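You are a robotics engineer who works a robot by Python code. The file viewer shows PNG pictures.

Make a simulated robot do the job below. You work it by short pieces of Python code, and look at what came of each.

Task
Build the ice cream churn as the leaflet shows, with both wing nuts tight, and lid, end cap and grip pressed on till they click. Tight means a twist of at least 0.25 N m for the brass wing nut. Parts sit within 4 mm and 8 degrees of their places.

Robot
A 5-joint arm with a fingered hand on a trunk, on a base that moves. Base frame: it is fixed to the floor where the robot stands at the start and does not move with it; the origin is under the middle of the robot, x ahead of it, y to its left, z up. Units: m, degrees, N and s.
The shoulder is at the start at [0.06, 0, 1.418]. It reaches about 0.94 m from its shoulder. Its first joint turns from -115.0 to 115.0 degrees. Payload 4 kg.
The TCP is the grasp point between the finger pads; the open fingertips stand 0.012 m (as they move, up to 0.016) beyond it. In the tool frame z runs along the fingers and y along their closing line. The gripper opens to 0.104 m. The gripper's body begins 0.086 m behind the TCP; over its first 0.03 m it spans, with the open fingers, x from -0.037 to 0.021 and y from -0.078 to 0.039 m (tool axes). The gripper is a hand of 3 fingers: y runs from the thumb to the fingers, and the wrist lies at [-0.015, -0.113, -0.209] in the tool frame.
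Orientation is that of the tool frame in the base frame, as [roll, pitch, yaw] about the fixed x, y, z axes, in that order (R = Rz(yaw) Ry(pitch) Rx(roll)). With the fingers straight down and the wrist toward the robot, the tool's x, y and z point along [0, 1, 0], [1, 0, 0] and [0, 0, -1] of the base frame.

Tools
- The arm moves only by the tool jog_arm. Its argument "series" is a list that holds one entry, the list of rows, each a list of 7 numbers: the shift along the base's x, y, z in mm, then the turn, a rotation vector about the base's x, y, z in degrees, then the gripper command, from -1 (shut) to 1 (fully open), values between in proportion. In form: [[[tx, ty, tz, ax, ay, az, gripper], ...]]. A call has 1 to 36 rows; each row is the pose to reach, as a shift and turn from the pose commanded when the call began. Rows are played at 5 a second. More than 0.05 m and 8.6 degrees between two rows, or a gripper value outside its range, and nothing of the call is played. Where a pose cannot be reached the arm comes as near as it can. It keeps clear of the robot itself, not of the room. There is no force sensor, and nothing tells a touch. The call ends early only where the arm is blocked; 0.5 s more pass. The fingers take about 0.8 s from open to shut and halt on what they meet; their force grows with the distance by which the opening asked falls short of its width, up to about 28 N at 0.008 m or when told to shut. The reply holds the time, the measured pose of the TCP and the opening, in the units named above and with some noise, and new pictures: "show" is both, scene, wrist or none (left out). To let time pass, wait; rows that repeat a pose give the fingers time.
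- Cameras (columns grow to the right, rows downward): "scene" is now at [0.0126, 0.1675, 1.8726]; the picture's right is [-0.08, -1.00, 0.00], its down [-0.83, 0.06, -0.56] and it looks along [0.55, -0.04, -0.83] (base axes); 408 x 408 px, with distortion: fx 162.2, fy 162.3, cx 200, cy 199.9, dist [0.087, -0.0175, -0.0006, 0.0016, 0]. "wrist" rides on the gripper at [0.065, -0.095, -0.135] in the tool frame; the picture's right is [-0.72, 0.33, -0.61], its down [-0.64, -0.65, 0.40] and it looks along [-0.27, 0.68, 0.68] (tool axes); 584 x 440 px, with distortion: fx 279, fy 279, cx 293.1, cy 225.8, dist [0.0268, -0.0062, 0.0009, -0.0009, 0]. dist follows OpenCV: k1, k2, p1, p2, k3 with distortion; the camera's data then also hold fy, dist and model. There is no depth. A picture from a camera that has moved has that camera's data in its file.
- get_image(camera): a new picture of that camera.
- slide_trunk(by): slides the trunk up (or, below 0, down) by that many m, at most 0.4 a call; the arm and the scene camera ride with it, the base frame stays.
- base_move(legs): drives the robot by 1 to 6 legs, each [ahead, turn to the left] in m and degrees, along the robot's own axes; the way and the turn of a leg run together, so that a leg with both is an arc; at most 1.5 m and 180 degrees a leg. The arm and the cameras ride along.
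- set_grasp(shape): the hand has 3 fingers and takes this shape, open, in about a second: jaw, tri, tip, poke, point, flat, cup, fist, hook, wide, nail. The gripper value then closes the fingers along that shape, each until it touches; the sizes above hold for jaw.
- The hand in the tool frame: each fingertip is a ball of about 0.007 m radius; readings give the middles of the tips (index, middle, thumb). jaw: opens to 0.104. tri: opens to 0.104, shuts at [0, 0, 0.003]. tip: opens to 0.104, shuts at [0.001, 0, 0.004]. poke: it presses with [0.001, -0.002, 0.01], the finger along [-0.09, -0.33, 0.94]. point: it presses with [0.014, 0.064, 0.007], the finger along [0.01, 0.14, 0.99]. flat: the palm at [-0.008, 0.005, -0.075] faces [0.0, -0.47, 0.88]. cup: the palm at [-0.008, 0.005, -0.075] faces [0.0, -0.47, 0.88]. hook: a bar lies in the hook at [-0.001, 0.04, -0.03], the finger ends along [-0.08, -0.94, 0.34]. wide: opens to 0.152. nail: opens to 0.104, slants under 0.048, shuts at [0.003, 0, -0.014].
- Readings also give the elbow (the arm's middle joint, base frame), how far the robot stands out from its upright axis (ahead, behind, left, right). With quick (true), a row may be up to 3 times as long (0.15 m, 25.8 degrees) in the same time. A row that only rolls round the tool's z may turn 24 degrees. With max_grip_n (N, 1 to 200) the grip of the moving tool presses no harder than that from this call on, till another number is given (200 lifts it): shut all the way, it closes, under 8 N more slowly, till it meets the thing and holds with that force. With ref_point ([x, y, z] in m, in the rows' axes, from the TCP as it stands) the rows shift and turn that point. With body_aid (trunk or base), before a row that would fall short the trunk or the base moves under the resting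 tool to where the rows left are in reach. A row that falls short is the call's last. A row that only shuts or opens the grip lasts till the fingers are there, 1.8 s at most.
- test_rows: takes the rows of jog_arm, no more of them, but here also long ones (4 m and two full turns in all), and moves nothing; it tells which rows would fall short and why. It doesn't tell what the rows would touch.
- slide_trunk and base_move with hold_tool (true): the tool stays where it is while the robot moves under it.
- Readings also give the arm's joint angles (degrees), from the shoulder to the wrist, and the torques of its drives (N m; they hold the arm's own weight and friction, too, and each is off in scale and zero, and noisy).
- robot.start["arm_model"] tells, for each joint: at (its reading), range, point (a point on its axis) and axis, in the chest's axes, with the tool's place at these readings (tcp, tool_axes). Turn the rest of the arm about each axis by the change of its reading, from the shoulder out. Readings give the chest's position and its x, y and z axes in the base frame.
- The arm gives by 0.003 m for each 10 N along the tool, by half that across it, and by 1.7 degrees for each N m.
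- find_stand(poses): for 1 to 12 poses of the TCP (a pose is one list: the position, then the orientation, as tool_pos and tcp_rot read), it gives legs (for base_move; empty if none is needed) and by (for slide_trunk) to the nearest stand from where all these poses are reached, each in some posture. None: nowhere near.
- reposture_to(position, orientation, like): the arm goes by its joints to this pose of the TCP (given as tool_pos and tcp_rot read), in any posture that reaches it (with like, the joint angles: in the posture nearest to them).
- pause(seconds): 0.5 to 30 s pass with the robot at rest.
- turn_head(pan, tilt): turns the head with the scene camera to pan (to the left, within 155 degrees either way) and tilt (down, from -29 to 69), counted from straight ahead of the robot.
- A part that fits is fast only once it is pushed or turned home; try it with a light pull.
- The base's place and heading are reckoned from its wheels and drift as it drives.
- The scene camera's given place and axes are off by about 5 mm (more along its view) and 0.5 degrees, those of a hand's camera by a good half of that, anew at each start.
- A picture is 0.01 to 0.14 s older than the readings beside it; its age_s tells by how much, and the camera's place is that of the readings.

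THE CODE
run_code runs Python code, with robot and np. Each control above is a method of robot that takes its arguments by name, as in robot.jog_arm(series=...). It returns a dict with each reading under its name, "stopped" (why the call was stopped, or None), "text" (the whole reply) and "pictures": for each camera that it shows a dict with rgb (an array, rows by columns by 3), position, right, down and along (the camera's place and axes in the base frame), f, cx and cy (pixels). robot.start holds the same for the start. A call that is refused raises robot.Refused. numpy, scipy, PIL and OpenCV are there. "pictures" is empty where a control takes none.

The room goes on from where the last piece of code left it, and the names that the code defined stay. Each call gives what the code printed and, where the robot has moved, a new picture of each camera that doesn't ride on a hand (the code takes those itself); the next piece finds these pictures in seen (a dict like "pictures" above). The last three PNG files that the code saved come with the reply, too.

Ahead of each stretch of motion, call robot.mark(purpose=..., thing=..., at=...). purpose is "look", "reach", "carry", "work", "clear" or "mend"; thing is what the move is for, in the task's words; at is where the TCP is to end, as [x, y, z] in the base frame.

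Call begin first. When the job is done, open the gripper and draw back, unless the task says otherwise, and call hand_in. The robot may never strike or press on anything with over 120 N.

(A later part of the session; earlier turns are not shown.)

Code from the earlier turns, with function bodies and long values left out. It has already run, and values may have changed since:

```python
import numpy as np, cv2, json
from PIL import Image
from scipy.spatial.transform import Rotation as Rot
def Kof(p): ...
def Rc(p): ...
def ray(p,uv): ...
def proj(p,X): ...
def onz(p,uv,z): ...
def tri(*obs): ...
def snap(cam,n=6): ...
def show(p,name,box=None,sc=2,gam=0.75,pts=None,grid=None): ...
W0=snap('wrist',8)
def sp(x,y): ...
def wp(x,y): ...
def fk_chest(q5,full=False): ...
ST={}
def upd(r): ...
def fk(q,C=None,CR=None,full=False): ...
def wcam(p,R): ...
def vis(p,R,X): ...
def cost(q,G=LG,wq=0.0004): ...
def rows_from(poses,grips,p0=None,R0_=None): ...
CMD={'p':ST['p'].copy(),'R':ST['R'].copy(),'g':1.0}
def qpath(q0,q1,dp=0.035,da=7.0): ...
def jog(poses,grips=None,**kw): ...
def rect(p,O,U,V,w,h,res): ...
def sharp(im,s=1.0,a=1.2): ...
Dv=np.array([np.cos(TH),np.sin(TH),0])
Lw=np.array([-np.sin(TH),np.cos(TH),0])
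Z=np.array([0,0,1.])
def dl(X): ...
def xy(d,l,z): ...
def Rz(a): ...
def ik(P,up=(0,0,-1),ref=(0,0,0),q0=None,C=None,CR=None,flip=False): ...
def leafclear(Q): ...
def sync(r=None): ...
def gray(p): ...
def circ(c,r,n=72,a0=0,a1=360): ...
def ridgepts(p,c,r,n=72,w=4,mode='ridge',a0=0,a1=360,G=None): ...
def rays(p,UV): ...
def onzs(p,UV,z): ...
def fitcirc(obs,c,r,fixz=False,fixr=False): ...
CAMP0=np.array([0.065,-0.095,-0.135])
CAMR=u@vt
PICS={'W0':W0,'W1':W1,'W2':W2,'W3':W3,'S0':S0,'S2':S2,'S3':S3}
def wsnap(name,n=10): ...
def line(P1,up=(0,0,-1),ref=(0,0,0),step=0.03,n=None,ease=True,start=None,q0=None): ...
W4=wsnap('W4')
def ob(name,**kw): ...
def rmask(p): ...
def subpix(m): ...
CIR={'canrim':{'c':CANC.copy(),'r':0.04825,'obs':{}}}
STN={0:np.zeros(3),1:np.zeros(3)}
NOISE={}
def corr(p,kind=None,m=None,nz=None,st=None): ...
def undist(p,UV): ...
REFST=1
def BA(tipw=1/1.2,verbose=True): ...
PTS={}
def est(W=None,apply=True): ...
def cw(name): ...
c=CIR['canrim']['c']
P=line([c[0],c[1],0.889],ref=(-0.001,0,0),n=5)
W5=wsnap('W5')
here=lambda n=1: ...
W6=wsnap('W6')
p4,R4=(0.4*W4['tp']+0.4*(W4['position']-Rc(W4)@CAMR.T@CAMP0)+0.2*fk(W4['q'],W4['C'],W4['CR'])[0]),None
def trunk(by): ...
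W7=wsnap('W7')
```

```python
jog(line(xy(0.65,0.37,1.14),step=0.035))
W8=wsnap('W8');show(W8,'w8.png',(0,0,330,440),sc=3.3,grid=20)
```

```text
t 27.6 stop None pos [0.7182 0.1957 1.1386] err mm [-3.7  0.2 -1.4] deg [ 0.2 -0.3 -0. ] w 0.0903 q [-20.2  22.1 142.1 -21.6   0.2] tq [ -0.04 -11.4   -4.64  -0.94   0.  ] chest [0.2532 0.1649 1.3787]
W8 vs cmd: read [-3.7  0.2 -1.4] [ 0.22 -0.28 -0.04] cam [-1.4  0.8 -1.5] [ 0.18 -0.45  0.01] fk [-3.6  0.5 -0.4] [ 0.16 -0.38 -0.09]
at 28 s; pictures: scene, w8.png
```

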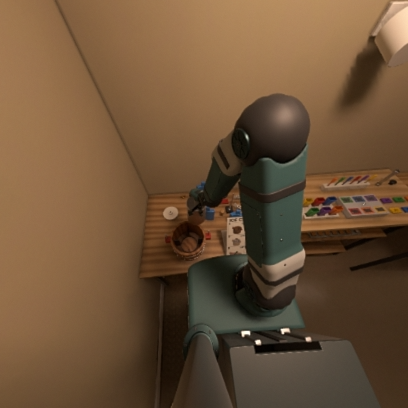

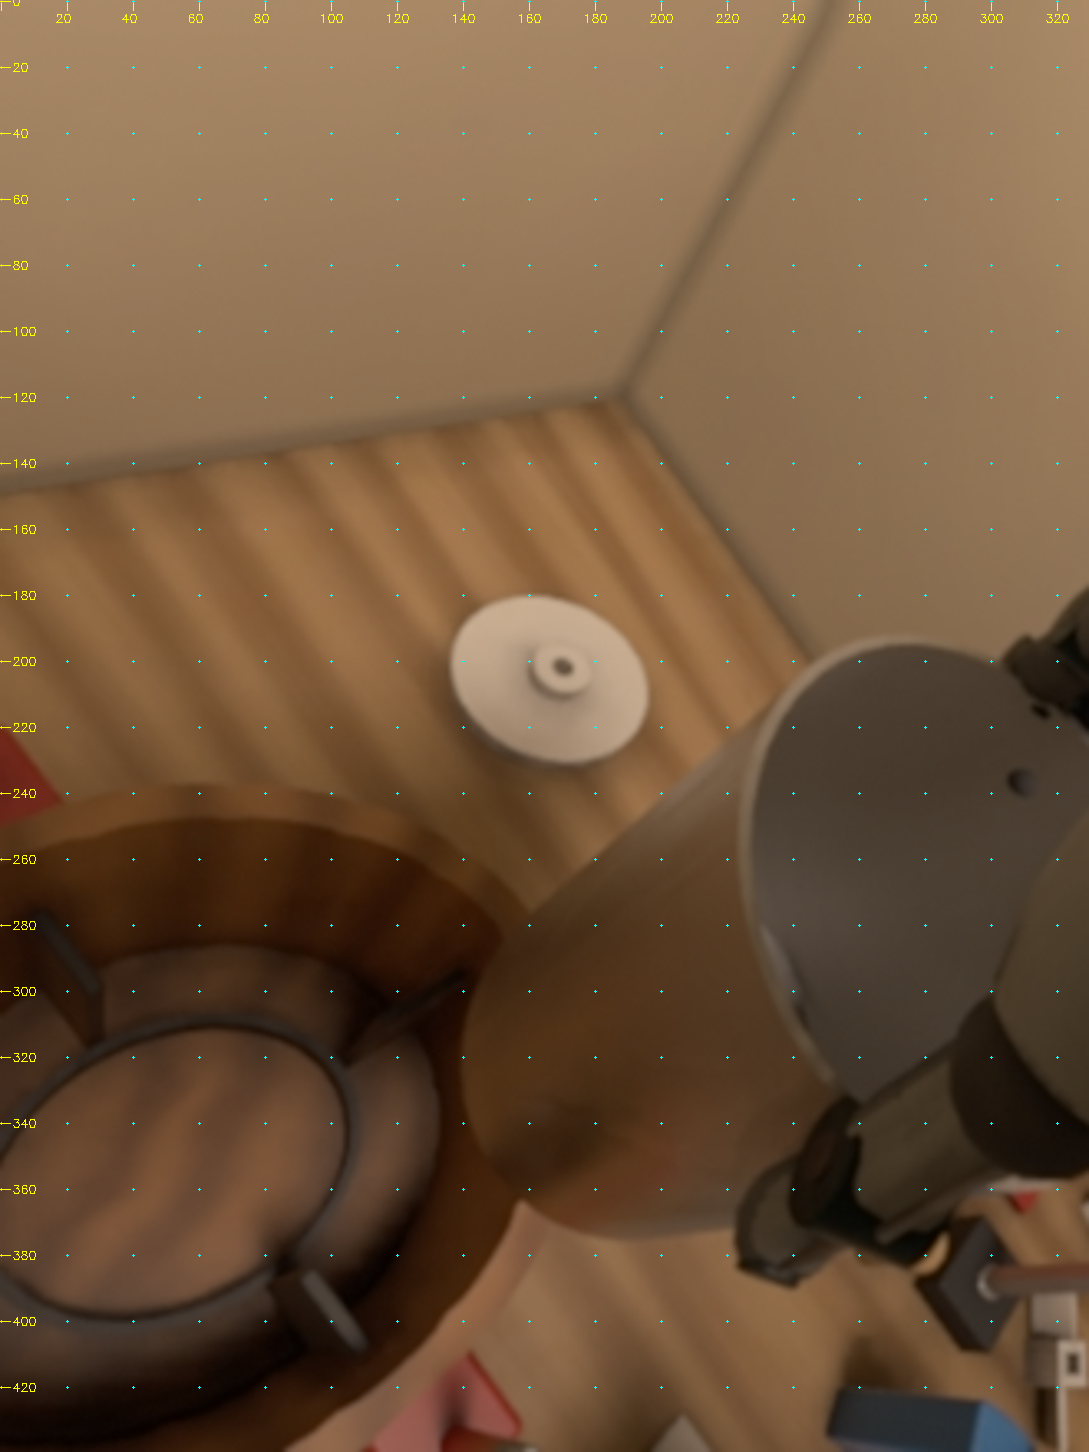

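```python
def topview(p,c,half,z,res=0.0003,name=None,gam=0.6,tick=0.01,sc=1):
    "rectified top view in table axes: up = +d, left = +l"
    cd=dl(np.array([c[0],c[1],z]));O=xy(cd[0]+half,cd[1]+half,z)
    im=rect(p,O,-Lw,-Dv,2*half,2*half,res);im=(255*(np.clip(im,0,255)/255)**gam).astype(np.uint8).copy()
    if tick:
        for d in np.arange(np.ceil((cd[0]-half)/tick),(cd[0]+half)/tick)*tick:
            y=int(round((cd[0]+half-d)/res));cv2.putText(im,'%d'%round(d*1000),(2,y+4),0,0.38,(255,255,0),1)
            for l in np.arange(np.ceil((cd[1]-half)/tick),(cd[1]+half)/tick)*tick: cv2.circle(im,(int(round((cd[1]+half-l)/res)),y),1,(0,255,255),-1)
        for l in np.arange(np.ceil((cd[1]-half)/tick),(cd[1]+half)/tick)*tick: cv2.putText(im,'%d'%round(l*1000),(int(round((cd[1]+half-l)/res))-12,12),0,0.38,(255,255,0),1)
    if name: Image.fromarray(im).save(name)
    return im
p=cw('W8');print(dl(p['position']))
for z in(0.775,0.785,0.795):
    c,r_,e=fitcirc([(p,[(60,309),(107,338),(40,399.3),(90,378),(10,335),(10,393),(92,316)])],[0.66,0.28,z],0.055,fixz=True)
    U=ridgepts(p,c,r_,w=4,mode='dark');c,r_,e=fitcirc([(p,U)],c,r_,fixz=True);print('ring',c,dl(c),r_,e)
for z in(0.895,0.905,0.915):
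    c,r_,e=fitcirc([(p,[(0,258),(30,250),(70,247),(110,255),(140,273),(155,368),(130,403),(100,428)])],[0.66,0.28,z],0.09,fixz=True);print('rim',c,dl(c),r_,e)
topview(p,[0.66,0.28],0.14,0.785,0.00025,'t1.png',gam=0.5)
# can in the hand
def toolcam(p): 
    d=dict(p);d.update(position=CAMP0,right=CAMR[:,0],down=CAMR[:,1],along=CAMR[:,2]);return corr(d)
tc=toolcam(W8)
U=ridgepts(tc,[0,0,-0.0205],0.0487,n=72,w=5);U=np.array([u for u in U if u[0]<295 and u[1]<275]);print('can rim in tool',fitcirc([(tc,U)],[0,0,-0.02],0.0487,fixr=True))
U=ridgepts(toolcam(W7),[0,0,0.124],0.05,n=72,w=6,mode='edge');U=np.array([u for u in U if u[0]<190 and u[1]>290 and (u[0]<145 or u[1]>345)]);print('can foot in tool',fitcirc([(tc,U)],[0,0,0.124],0.05,fixr=True,fixz=True),len(U))
show(W8,'w8.png',(0,150,330,440),sc=4,pts=np.vstack([proj(tc,circ([0,0,0.124],0.05,36)),U]),gam=0.6)
```

```text
[0.5366 0.3993 1.2742]
ring [0.6681 0.2714 0.775 ] [0.5789 0.43   0.775 ] 0.051310705068061915 0.12536517656205676
ring [0.6672 0.271  0.785 ] [0.5781 0.4294 0.785 ] 0.05028280620980911 0.12536781074170025
ring [0.6662 0.2706 0.795 ] [0.5772 0.4288 0.795 ] 0.049254901804967735 0.12536774622034572
rim [0.6653 0.2745 0.895 ] [0.5754 0.4323 0.895 ] 0.0971399903947362 0.1107692962239896
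rim [0.6641 0.2739 0.905 ] [0.5744 0.4314 0.905 ] 0.09457813269009065 0.11076921417863655
rim [0.6629 0.2733 0.915 ] [0.5734 0.4306 0.915 ] 0.09201639227633533 0.11069377934811167
can rim in tool (array([-0.0012,  0.0048, -0.016 ]), 0.0487, np.float64(0.19127753973640668))
can foot in tool (array([0.0019, 0.0011, 0.124 ]), 0.05, np.float64(0.1585251190801337)) 19
at 28 s; pictures: t1.png, w8.png
```

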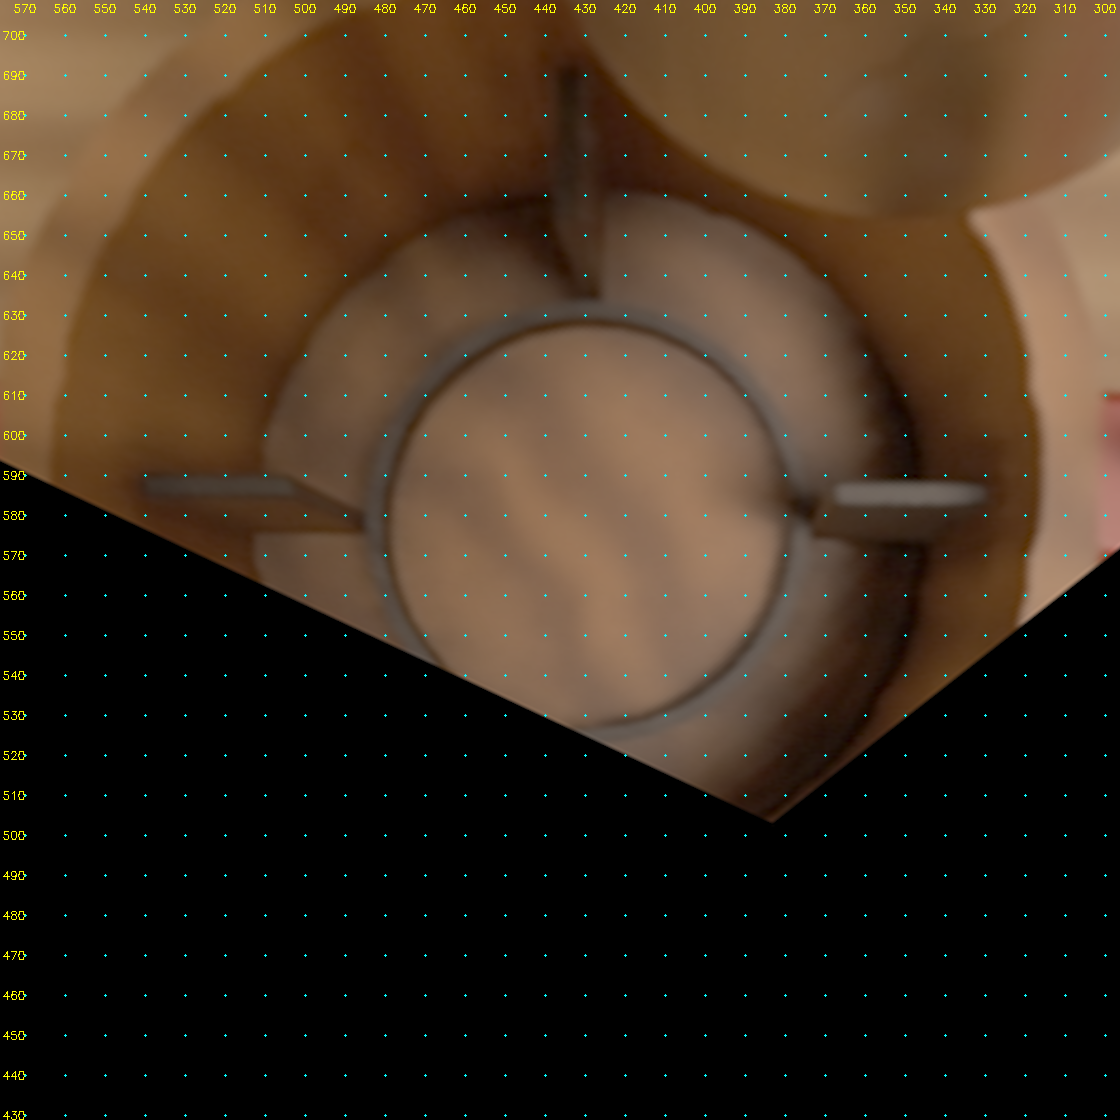

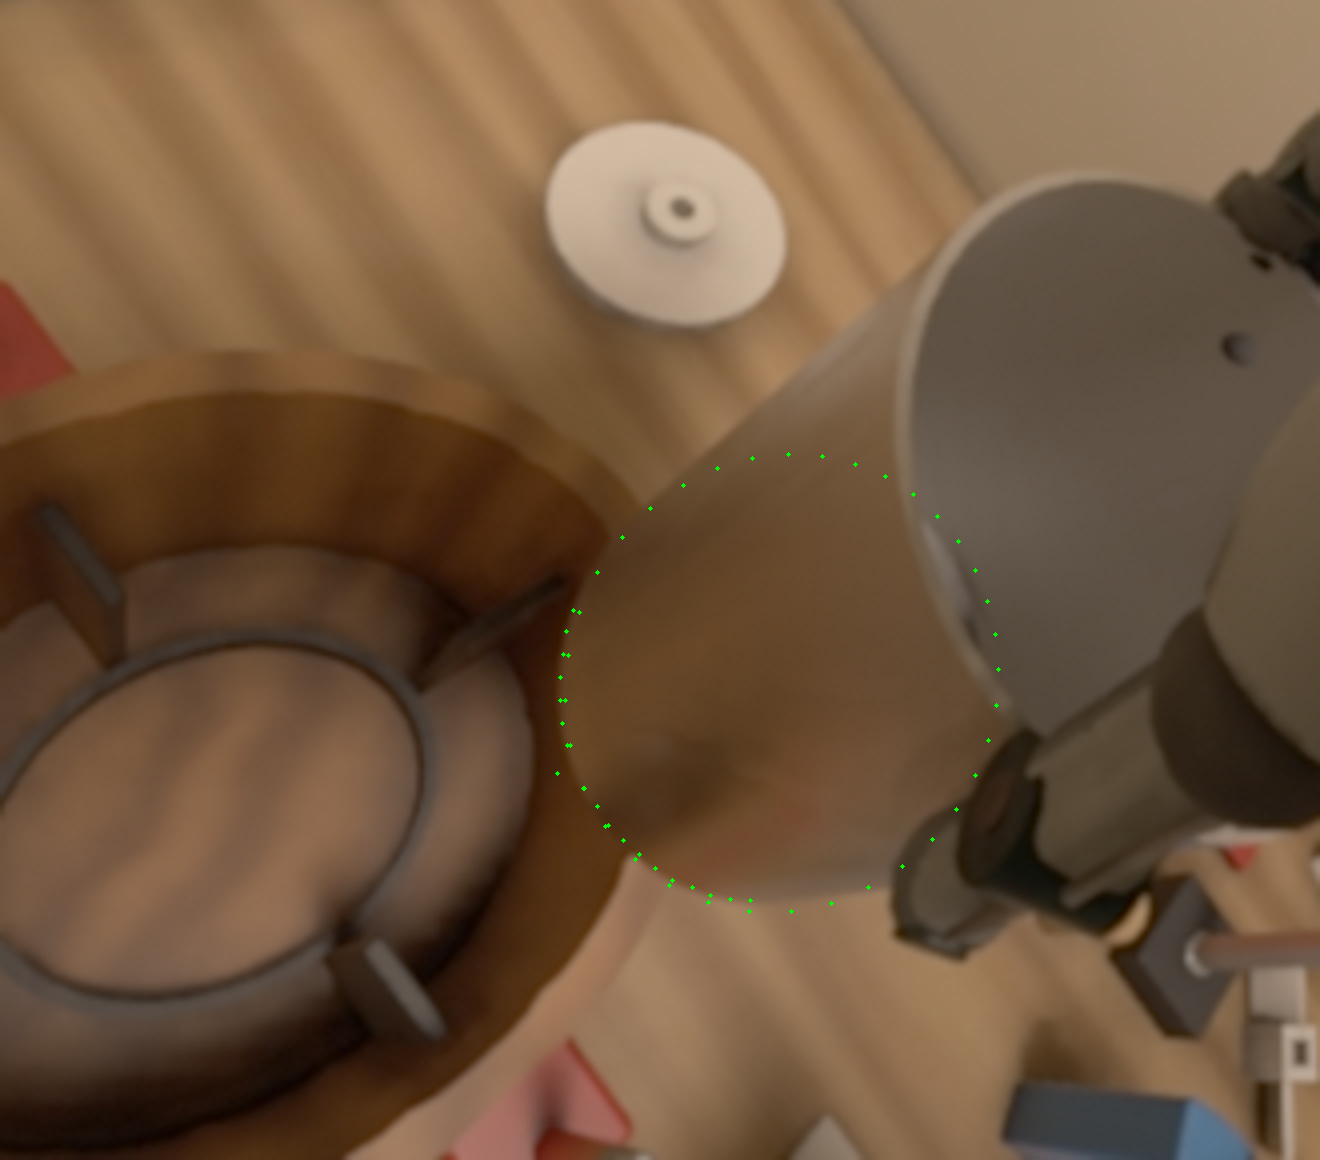

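```python
OFF=np.array([-0.002,0.0004,-0.0013])   # actual minus commanded
BC=np.array([0.6667,0.2712,0.785])
FOOT=np.array([0.0012,0.002,0.126])
def via(pts,up=(0,0,-1),ref=(0,0,0),step=0.03,ups=None,rad=0.04):
    "smooth path of tool point ref through way points (corners rounded)"
    ref=np.array(ref,float);P=[CMD['p']+CMD['R']@ref]+[np.array(x,float) for x in pts]
    U=[CMD['R'].T@Z]+([np.array(u,float) for u in ups] if ups is not None else [np.array(up,float)]*len(pts))
    D=[];DU=[]
    def seg(a,b,ua,ub):
        for t in np.linspace(0,1,30,endpoint=False): D.append(a+(b-a)*t);DU.append(ua+(ub-ua)*t)
    cur=P[0];cu=U[0]
    for i in range(1,len(P)-1):
        l0=np.linalg.norm(P[i]-P[i-1]);l1=np.linalg.norm(P[i+1]-P[i]);r0=min(rad,l0*.5,l1*.5)
        a=P[i]+(P[i-1]-P[i])*r0/l0;b=P[i]+(P[i+1]-P[i])*r0/l1
        seg(cur,a,cu,U[i])
        for t in np.linspace(0,1,15,endpoint=False): D.append((1-t)**2*a+2*t*(1-t)*P[i]+t*t*b);DU.append(U[i])
        cur=b;cu=U[i]
    seg(cur,P[-1],cu,U[-1]);D.append(P[-1]);DU.append(U[-1]);D=np.array(D);DU=np.array(DU)
    S=np.r_[0,np.cumsum(np.linalg.norm(np.diff(D,axis=0),axis=1)+0.3*np.linalg.norm(np.diff(DU,axis=0),axis=1))]
    n=max(1,int(np.ceil(S[-1]/step)))
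    while True:
        s=np.linspace(0,1,n+1)[1:];s=(0.6*s+0.4*(3*s**2-2*s**3))*S[-1];q=ST['q'];out=[]
        for t in s:
            X=[np.interp(t,S,D[:,k]) for k in range(3)];u=[np.interp(t,S,DU[:,k]) for k in range(3)]
            q,e=ik(X,u,ref,q0=q);assert e<3e-3,('ik',e,q,dl(np.array(X)));out.append(fk(q))
        A=[(CMD['p'],CMD['R'])]+out
        if all(np.linalg.norm(a[0]-b[0])<0.047 and np.degrees(Rot.from_matrix(a[1]@b[1].T).magnitude())<8 for a,b in zip(A,A[1:])): break
        n+=1
    via.q=q
    return out
jog(via([[*(BC-OFF)[:2],0.96],[*(BC-OFF)[:2],0.86]],ref=FOOT,step=0.025))
W9=wsnap('W9');p=cw('W9')
show(W9,'w9.png',(0,100,330,440),sc=4,pts=np.vstack([proj(p,circ(BC,0.0515,36)),proj(p,circ([*BC[:2],0.905],0.0945,72))]),gam=0.5,grid=20)
```

```text
t 29.6 stop None pos [0.6643 0.2698 0.9837] err mm [-2.8  0.7 -2.3] deg [ 0.2 -0.3  0.1] w 0.0903 q [-32.2  54.1 138.2 -49.6   0.1] tq [  0.23 -14.64  -0.24  -0.82  -0.01] chest [0.2533 0.1652 1.3788]
W9 vs cmd: read [-2.8  0.7 -2.3] [ 0.18 -0.26  0.1 ] cam [-2.2  0.4 -2.4] [ 0.19 -0.35  0.16] fk [-3.4  0.  -1.6] [ 0.14 -0.26  0.03]
at 30 s; pictures: scene, w9.png
```

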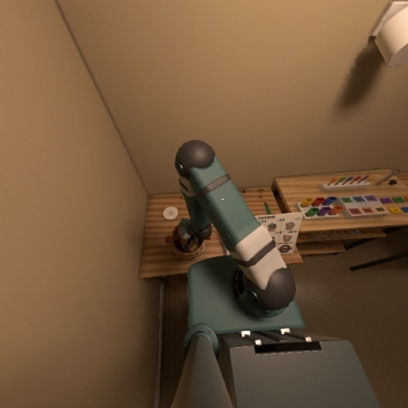

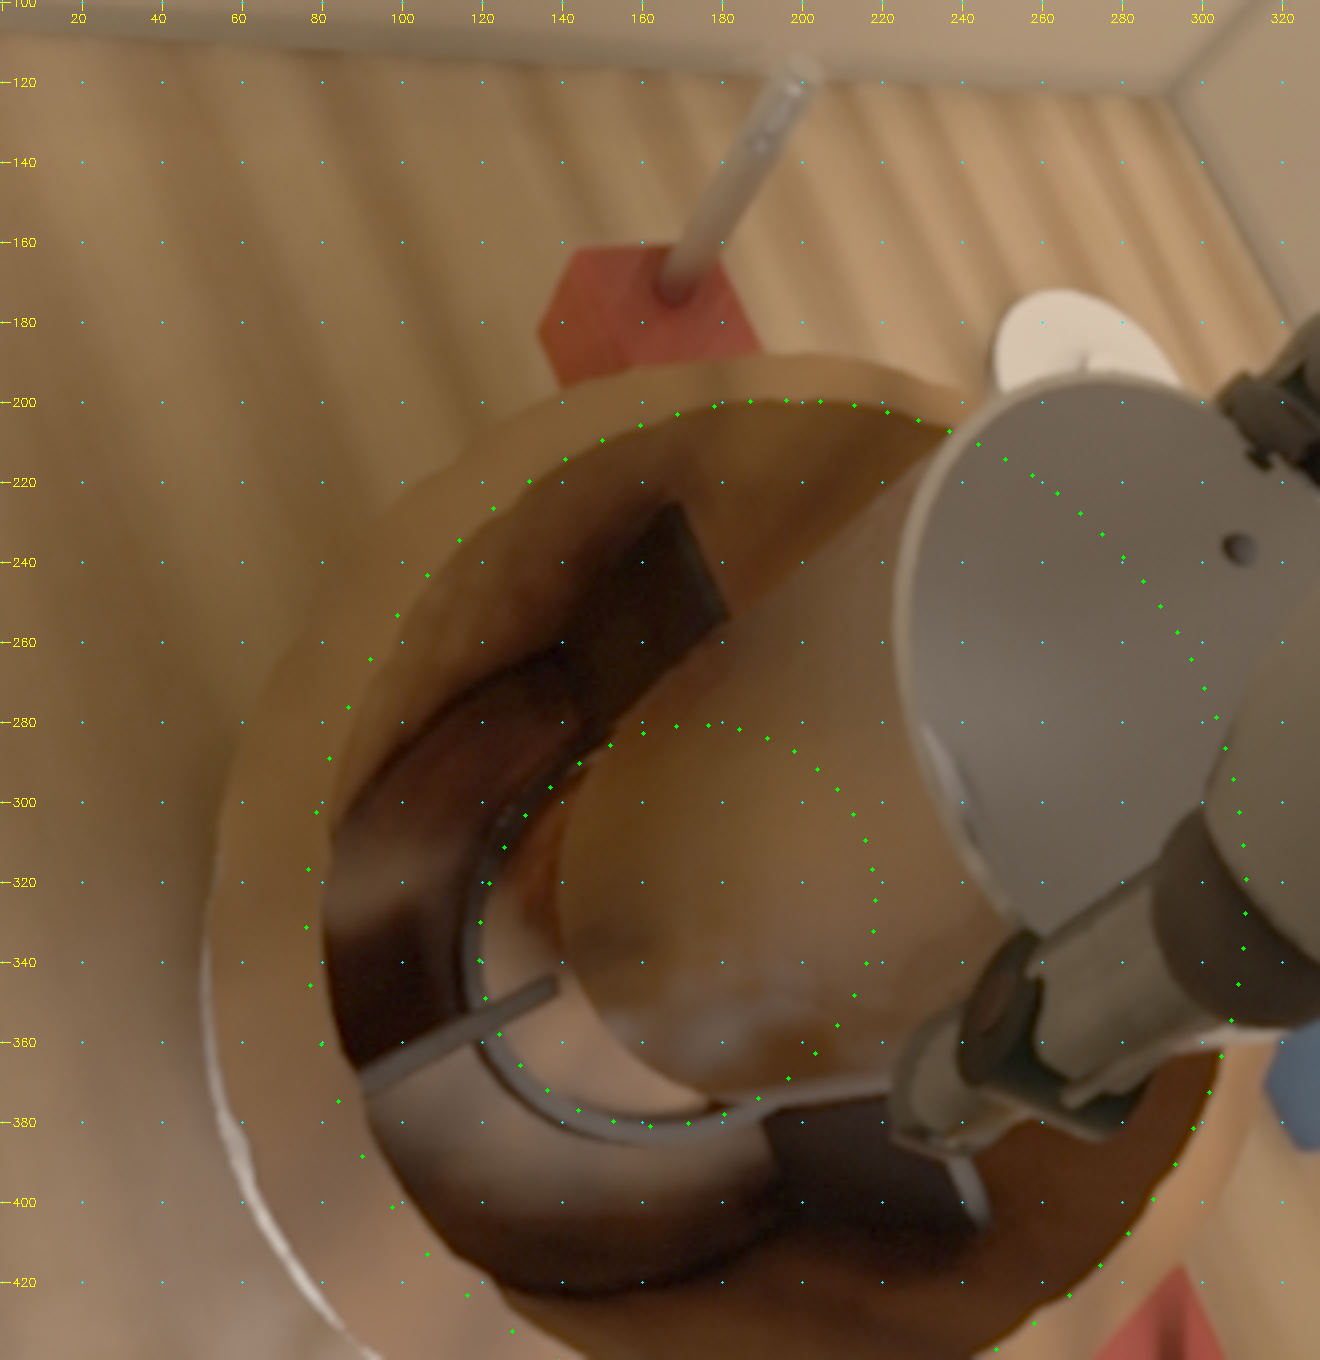

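```python
def redness(p): a=p['rgb'].astype(np.float32);return a.mean(2)
p8,p9=cw('W8'),cw('W9')
m8=[(0,258),(30,250),(70,247),(110,255),(140,273),(155,368),(130,403),(100,428)]
m9=[(200,199.3),(160,206.3),(130,223),(100,259),(80.5,320),(90,373),(112,410),(260,425),(296,385),(230,205)]
c,r_,e=fitcirc([(p8,m8),(p9,m9)],[*BC[:2],0.91],0.092);print(c,r_,e)
U8=np.array([u for u in ridgepts(p8,c,r_,n=72,w=3,mode='up') if (u[0]<145 and u[1]<280) or u[1]>372]);U9=np.array([u for u in ridgepts(p9,c,r_,n=72,w=3,mode='up') if u[0]<225 or (u[1]>385 and u[0]>250)])
c,r_,e=fitcirc([(p8,U8),(p9,U9)],c,r_);print(c,dl(c),r_,e)
CIR['bucketrim']={'c':c,'r':r_,'obs':{'W8':U8,'W9':U9}}
ob('spacer2',W7=(208,376));ob('leafback',W7=(278.5,414.8));ob('bridgecorner',W7=(166.3,246.5))
ob('ribL',W8=(30.3,300.5),W9=(181.5,253.5))
BA();print(CIR['bucketrim']['c'],CIR['bucketrim']['r'],CIR['canrim']['c'],{n:PTS[n] for n in PTS if not n.startswith('lf')})
p9=cw('W9')
U=np.array([u for u in ridgepts(p9,BC,0.0515,n=90,w=4,mode='down') if (u[0]<122 and 322<u[1]<352) or (124<u[0]<172 and u[1]>360)])
for z in (0.78,0.785,0.79): print('ring',fitcirc([(p9,U)],[*BC[:2],z],0.0515,fixz=True,fixr=True),len(U))
tc=toolcam(W9)
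U=np.array([u for u in ridgepts(tc,FOOT,0.05,n=90,w=5,mode='up') if (u[0]<175 and u[1]>325)])
for z in (0.124,0.128): print('foot',fitcirc([(tc,U)],[0,0,z],0.05,fixr=True,fixz=True),len(U))
U=ridgepts(tc,[0,0,-0.018],0.0487,n=72,w=5);U=np.array([u for u in U if u[0]<295 and u[1]<275]);print('can rim in tool',fitcirc([(tc,U)],[0,0,-0.02],0.0487,fixr=True))
topview(p9,BC,0.15,0.908,0.00025,'t1.png',gam=0.5);
```

```text
[0.6665 0.2719 0.9089] 0.09206151639678929 0.47930978872589514
[0.6666 0.2714 0.9087] [0.5775 0.4297 0.9087] 0.09292307085151626 0.1733214830723252
rms 0.7379743994283586 mount [ 1.5173  0.162  -1.021 ] [-0.33    0.4244  0.051 ] sd [0.6551 0.7511 1.9538] [0.1406 0.114  0.1562]
scene [-0. -0.  0.] [-0.  0.  0.] stn {0: array([ 0.,  0., -0.]), 1: array([0., 0., 0.])} tipres [-0.986   1.4073  0.1235  0.9996  1.0164 -2.2192  0.3198 -0.2561]
[0.6661 0.2714 0.9102] 0.0922652938284779 [ 0.7725 -0.2728  0.9099] {'boss': array([ 0.7718, -0.272 ,  0.7899]), 'spacer2': array([ 0.6699, -0.2079,  0.8013]), 'nut2': array([ 0.8932, -0.4093,  0.7729]), 'padA': array([ 0.8933, -0.2005,  0.7939]), 'padB': array([ 0.8079, -0.1643,  0.7946]), 'crankhole': array([ 0.6993, -0.3583,  0.7701]), 'crankpin': array([ 0.7694, -0.3749,  0.8074]), 'tablecorner': array([ 0.911 , -0.5027,  0.7633]), 'leafback': array([ 0.5853, -0.3731,  0.7718]), 'bridgecorner': array([ 0.9094, -0.126 ,  0.766 ]), 'ribL': array([0.6816, 0.3254, 0.8703])}
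ring (array([0.6696, 0.2725, 0.78  ]), 0.0515, np.float64(0.12794631405636628)) 10
ring (array([0.6688, 0.2729, 0.785 ]), 0.0515, np.float64(0.15179261631274185)) 10
ring (array([0.668 , 0.2734, 0.79  ]), 0.0515, np.float64(0.17712579667079562)) 10
foot (array([0.0015, 0.0002, 0.124 ]), 0.05, np.float64(0.15240175080691495)) 13
foot (array([0.0007, 0.0009, 0.128 ]), 0.05, np.float64(0.14102650041937612)) 13
can rim in tool (array([ 0.0006,  0.0007, -0.0215]), 0.0487, np.float64(0.31928580240258814))
at 30 s; pictures: t1.png
```

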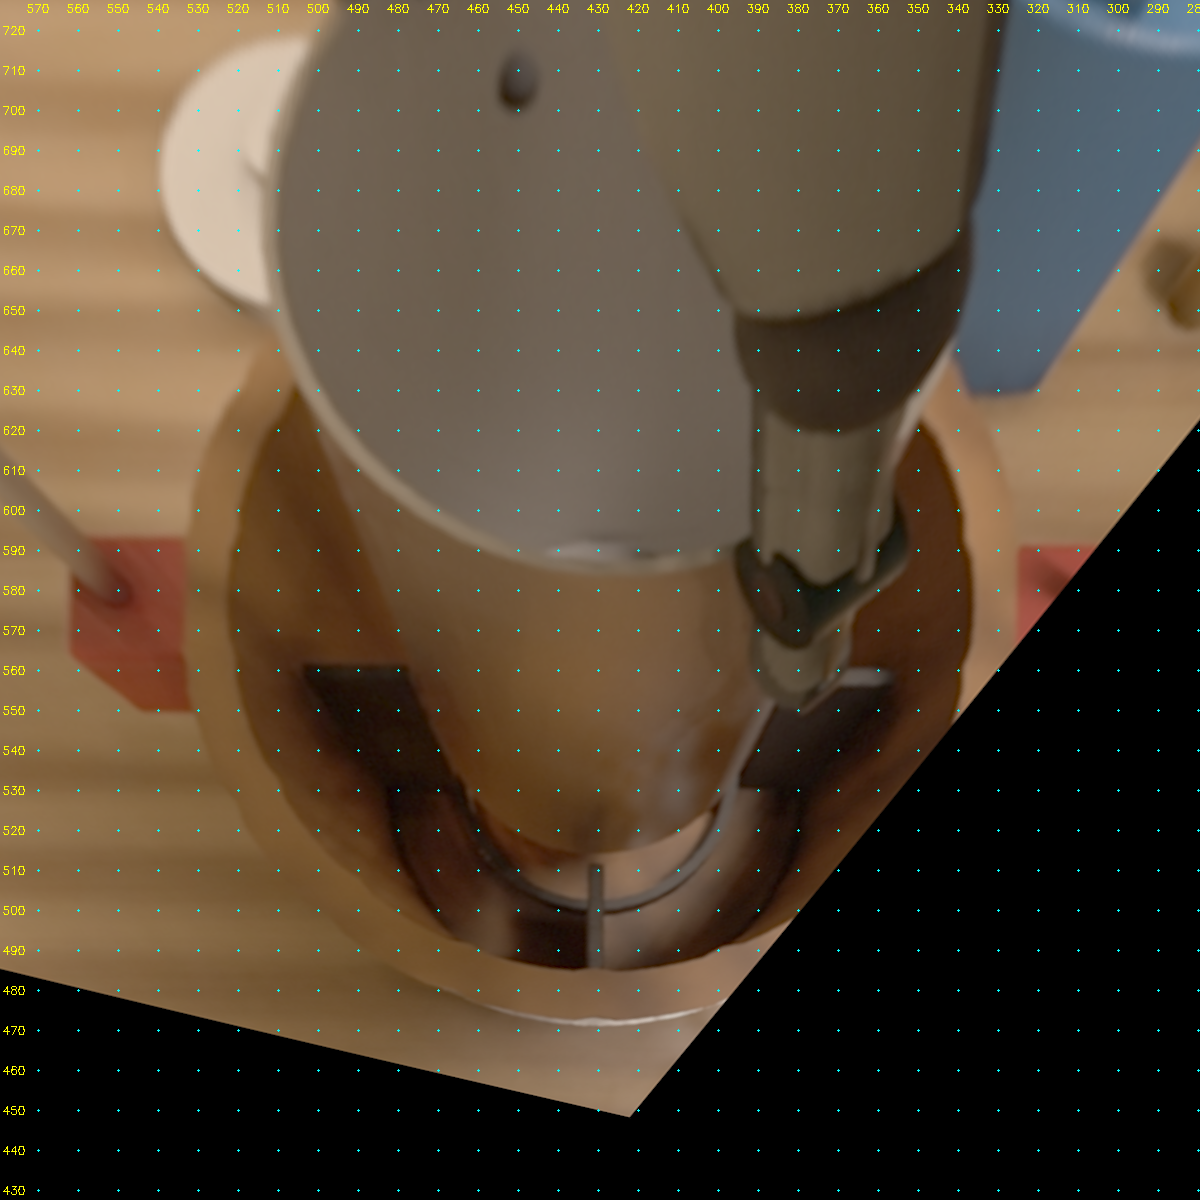

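```python
def toolpose(name):
    p=PICS[name];nz=NOISE.get(name,np.zeros(6));R=Rot.from_rotvec(nz[3:]).as_matrix()@Rc(p)@CAMR.T;return p['position']+nz[:3]-R@CAMP0,R
FOOT=np.array([0.0012,0.0005,0.125]);BC=np.array([0.6667,0.2717,0.785])
tp,tR=toolpose('W9');foot=tp+tR@FOOT;OFF=foot-(CMD['p']+CMD['R']@FOOT);print(foot,OFF)
jog(line(np.array([BC[0],BC[1],0.778])-OFF,ref=FOOT,n=6))
W10=wsnap('W10');p=cw('W10')
show(W10,'w10.png',(0,100,330,440),sc=4,pts=np.vstack([proj(p,circ(BC,0.0515,36)),proj(p,circ([*BC[:2],0.91],0.0923,72))]),gam=0.5,grid=20)
```

```text
[0.6662 0.271  0.8584] [-0.001   0.0006 -0.0026]
t 31.1 stop None pos [0.665  0.2714 0.9056] err mm [-2.6  1.6  0. ] deg [ 0.3 -0.5  0.3] w 0.0902 q [-32.5  69.4 128.2 -55.    0.2] tq [  1.59 -12.73   0.03  -0.44  -0.14] chest [0.2532 0.1654 1.3788]
W10 vs cmd: read [-2.6  1.6  0. ] [ 0.27 -0.55  0.26] cam [-2.2  2.2 -0.1] [ 0.28 -0.5   0.24] fk [-2.5  2.1  0.3] [ 0.22 -0.39  0.22]
at 31 s; pictures: scene, w10.png
```

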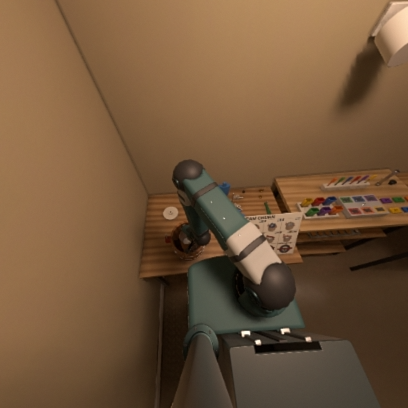

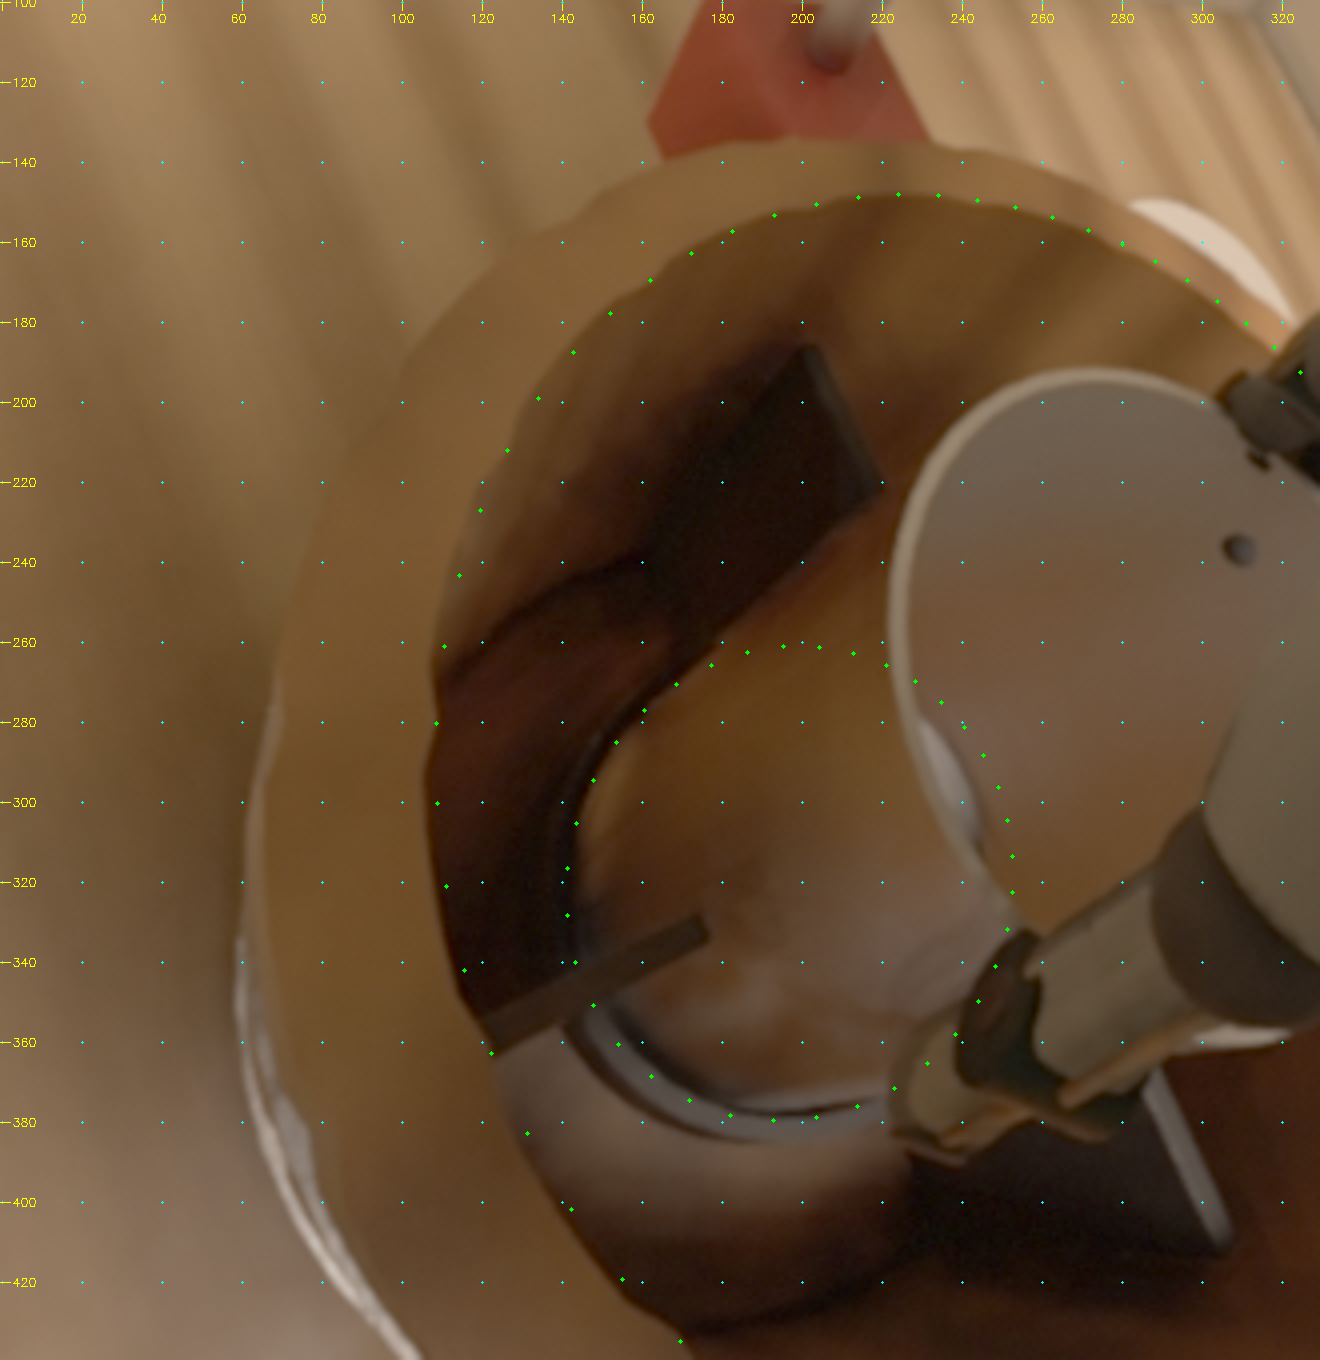

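```python
W10['rgb']=snap('wrist',60)['rgb'];p=cw('W10');q=dict(p);q['rgb']=np.clip(sharp(p['rgb'],1.2,1.0)*2.2,0,255)
topview(q,BC,0.085,0.782,0.00014,'t1.png',gam=0.55);
W8r=cw('W8');q=dict(W8r);q['rgb']=np.clip(sharp(W8r['rgb'],1.2,1.0)*1.8,0,255)
topview(q,BC,0.085,0.782,0.00014,'t2.png',gam=0.55);
show(W0,'w0.png',(0,20,240,220),sc=5,grid=20)
```

```text
at 31 s; pictures: t1.png, t2.png, w0.png
```

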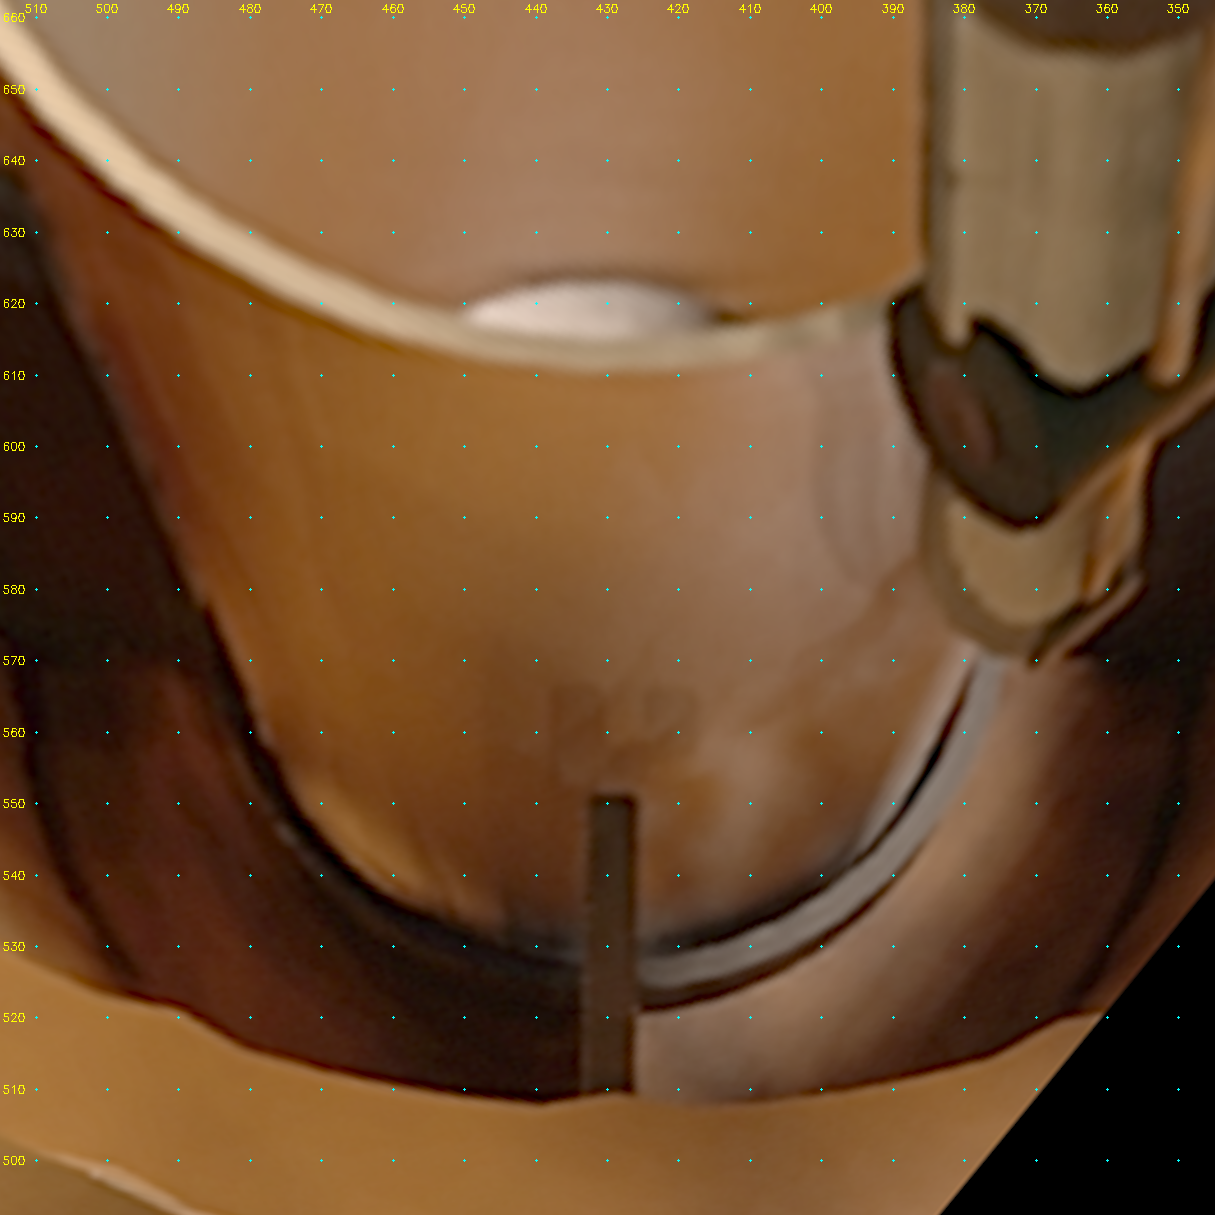

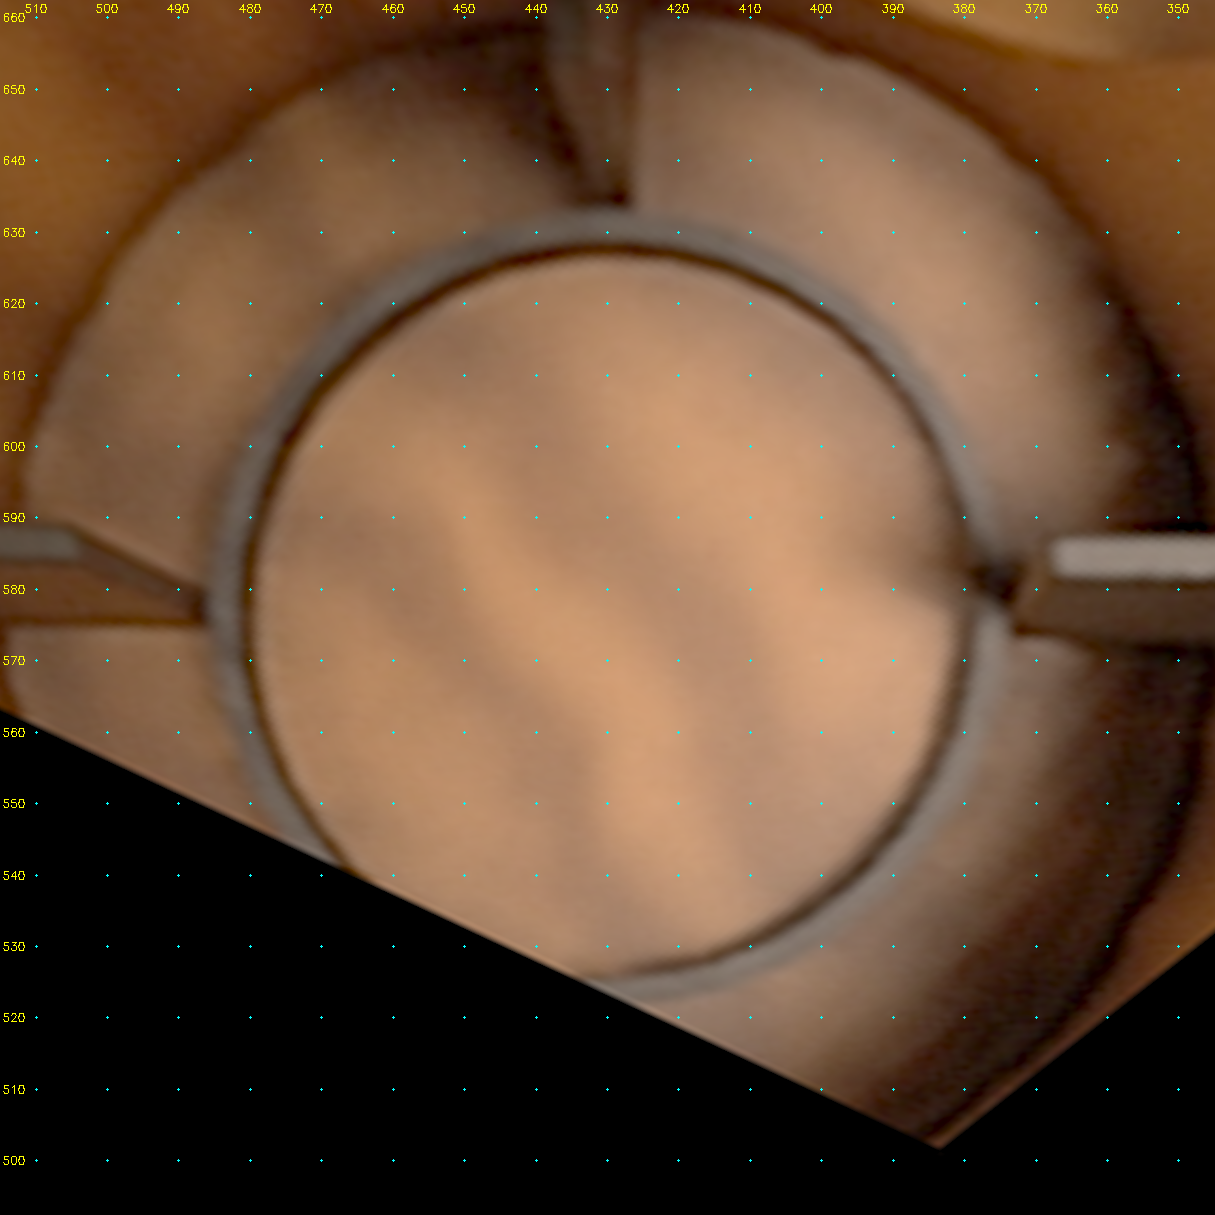

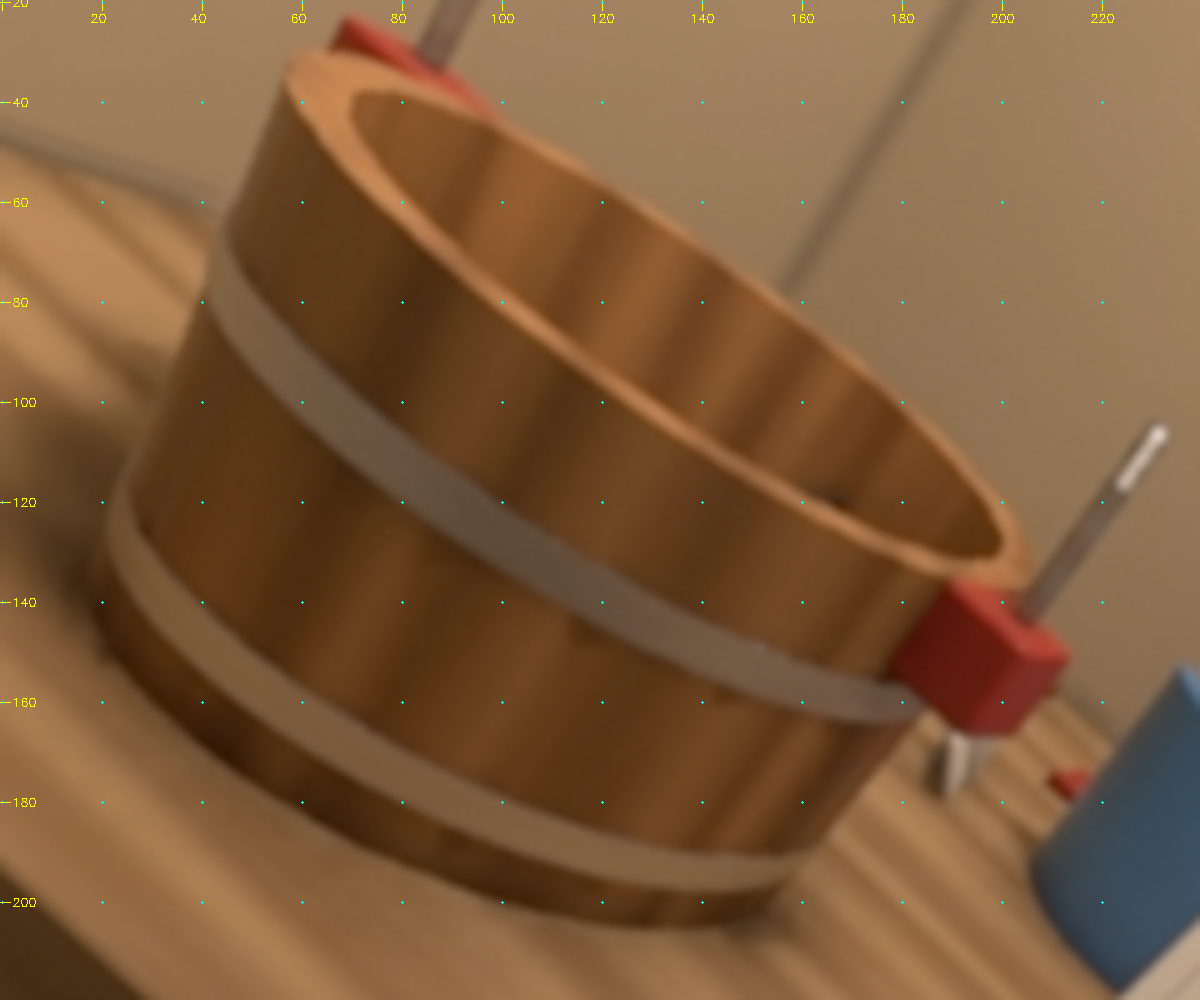

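```python
p0=CMD['p'].copy();R_=CMD['R'].copy();s=-0.0025*Lw
def pts_tool(L,up=(0,0,-1),ref=(0,0,0)):
    q=ST['q'];out=[]
    for X in L:
        q,e=ik(X,up,ref,q0=q);assert e<3e-3,(e,q);out.append(fk(q))
    return out
f0=p0+R_@FOOT
jog(pts_tool([f0+[0,0,0.004],f0+s+[0,0,0.004],f0+s+[0,0,0.001],f0+s-[0,0,0.003],f0+s-[0,0,0.006]],ref=FOOT))
W11=wsnap('W11',40);p=cw('W11');q=dict(p);q['rgb']=np.clip(sharp(p['rgb'],1.2,1.0)*2.2,0,255)
topview(q,BC,0.085,0.782,0.00014,'t1.png',gam=0.55);
```

```text
t 32.4 stop None pos [0.6654 0.2699 0.9044] err mm [-1.6  2.5  4.8] deg [-0.  -0.6  0.3] w 0.0897 q [-32.   69.6 128.1 -55.2  -0.1] tq [ 3.69 -9.66 -0.59  0.37 -0.31] chest [0.2517 0.1661 1.3785]
W11 vs cmd: read [-1.6  2.5  4.8] [-0.02 -0.63  0.33] cam [-0.3  1.5  5.9] [-0.01 -0.68  0.53] fk [-1.9  1.8  5.4] [ 0.06 -0.58  0.34]
at 32 s; pictures: scene, t1.png
```

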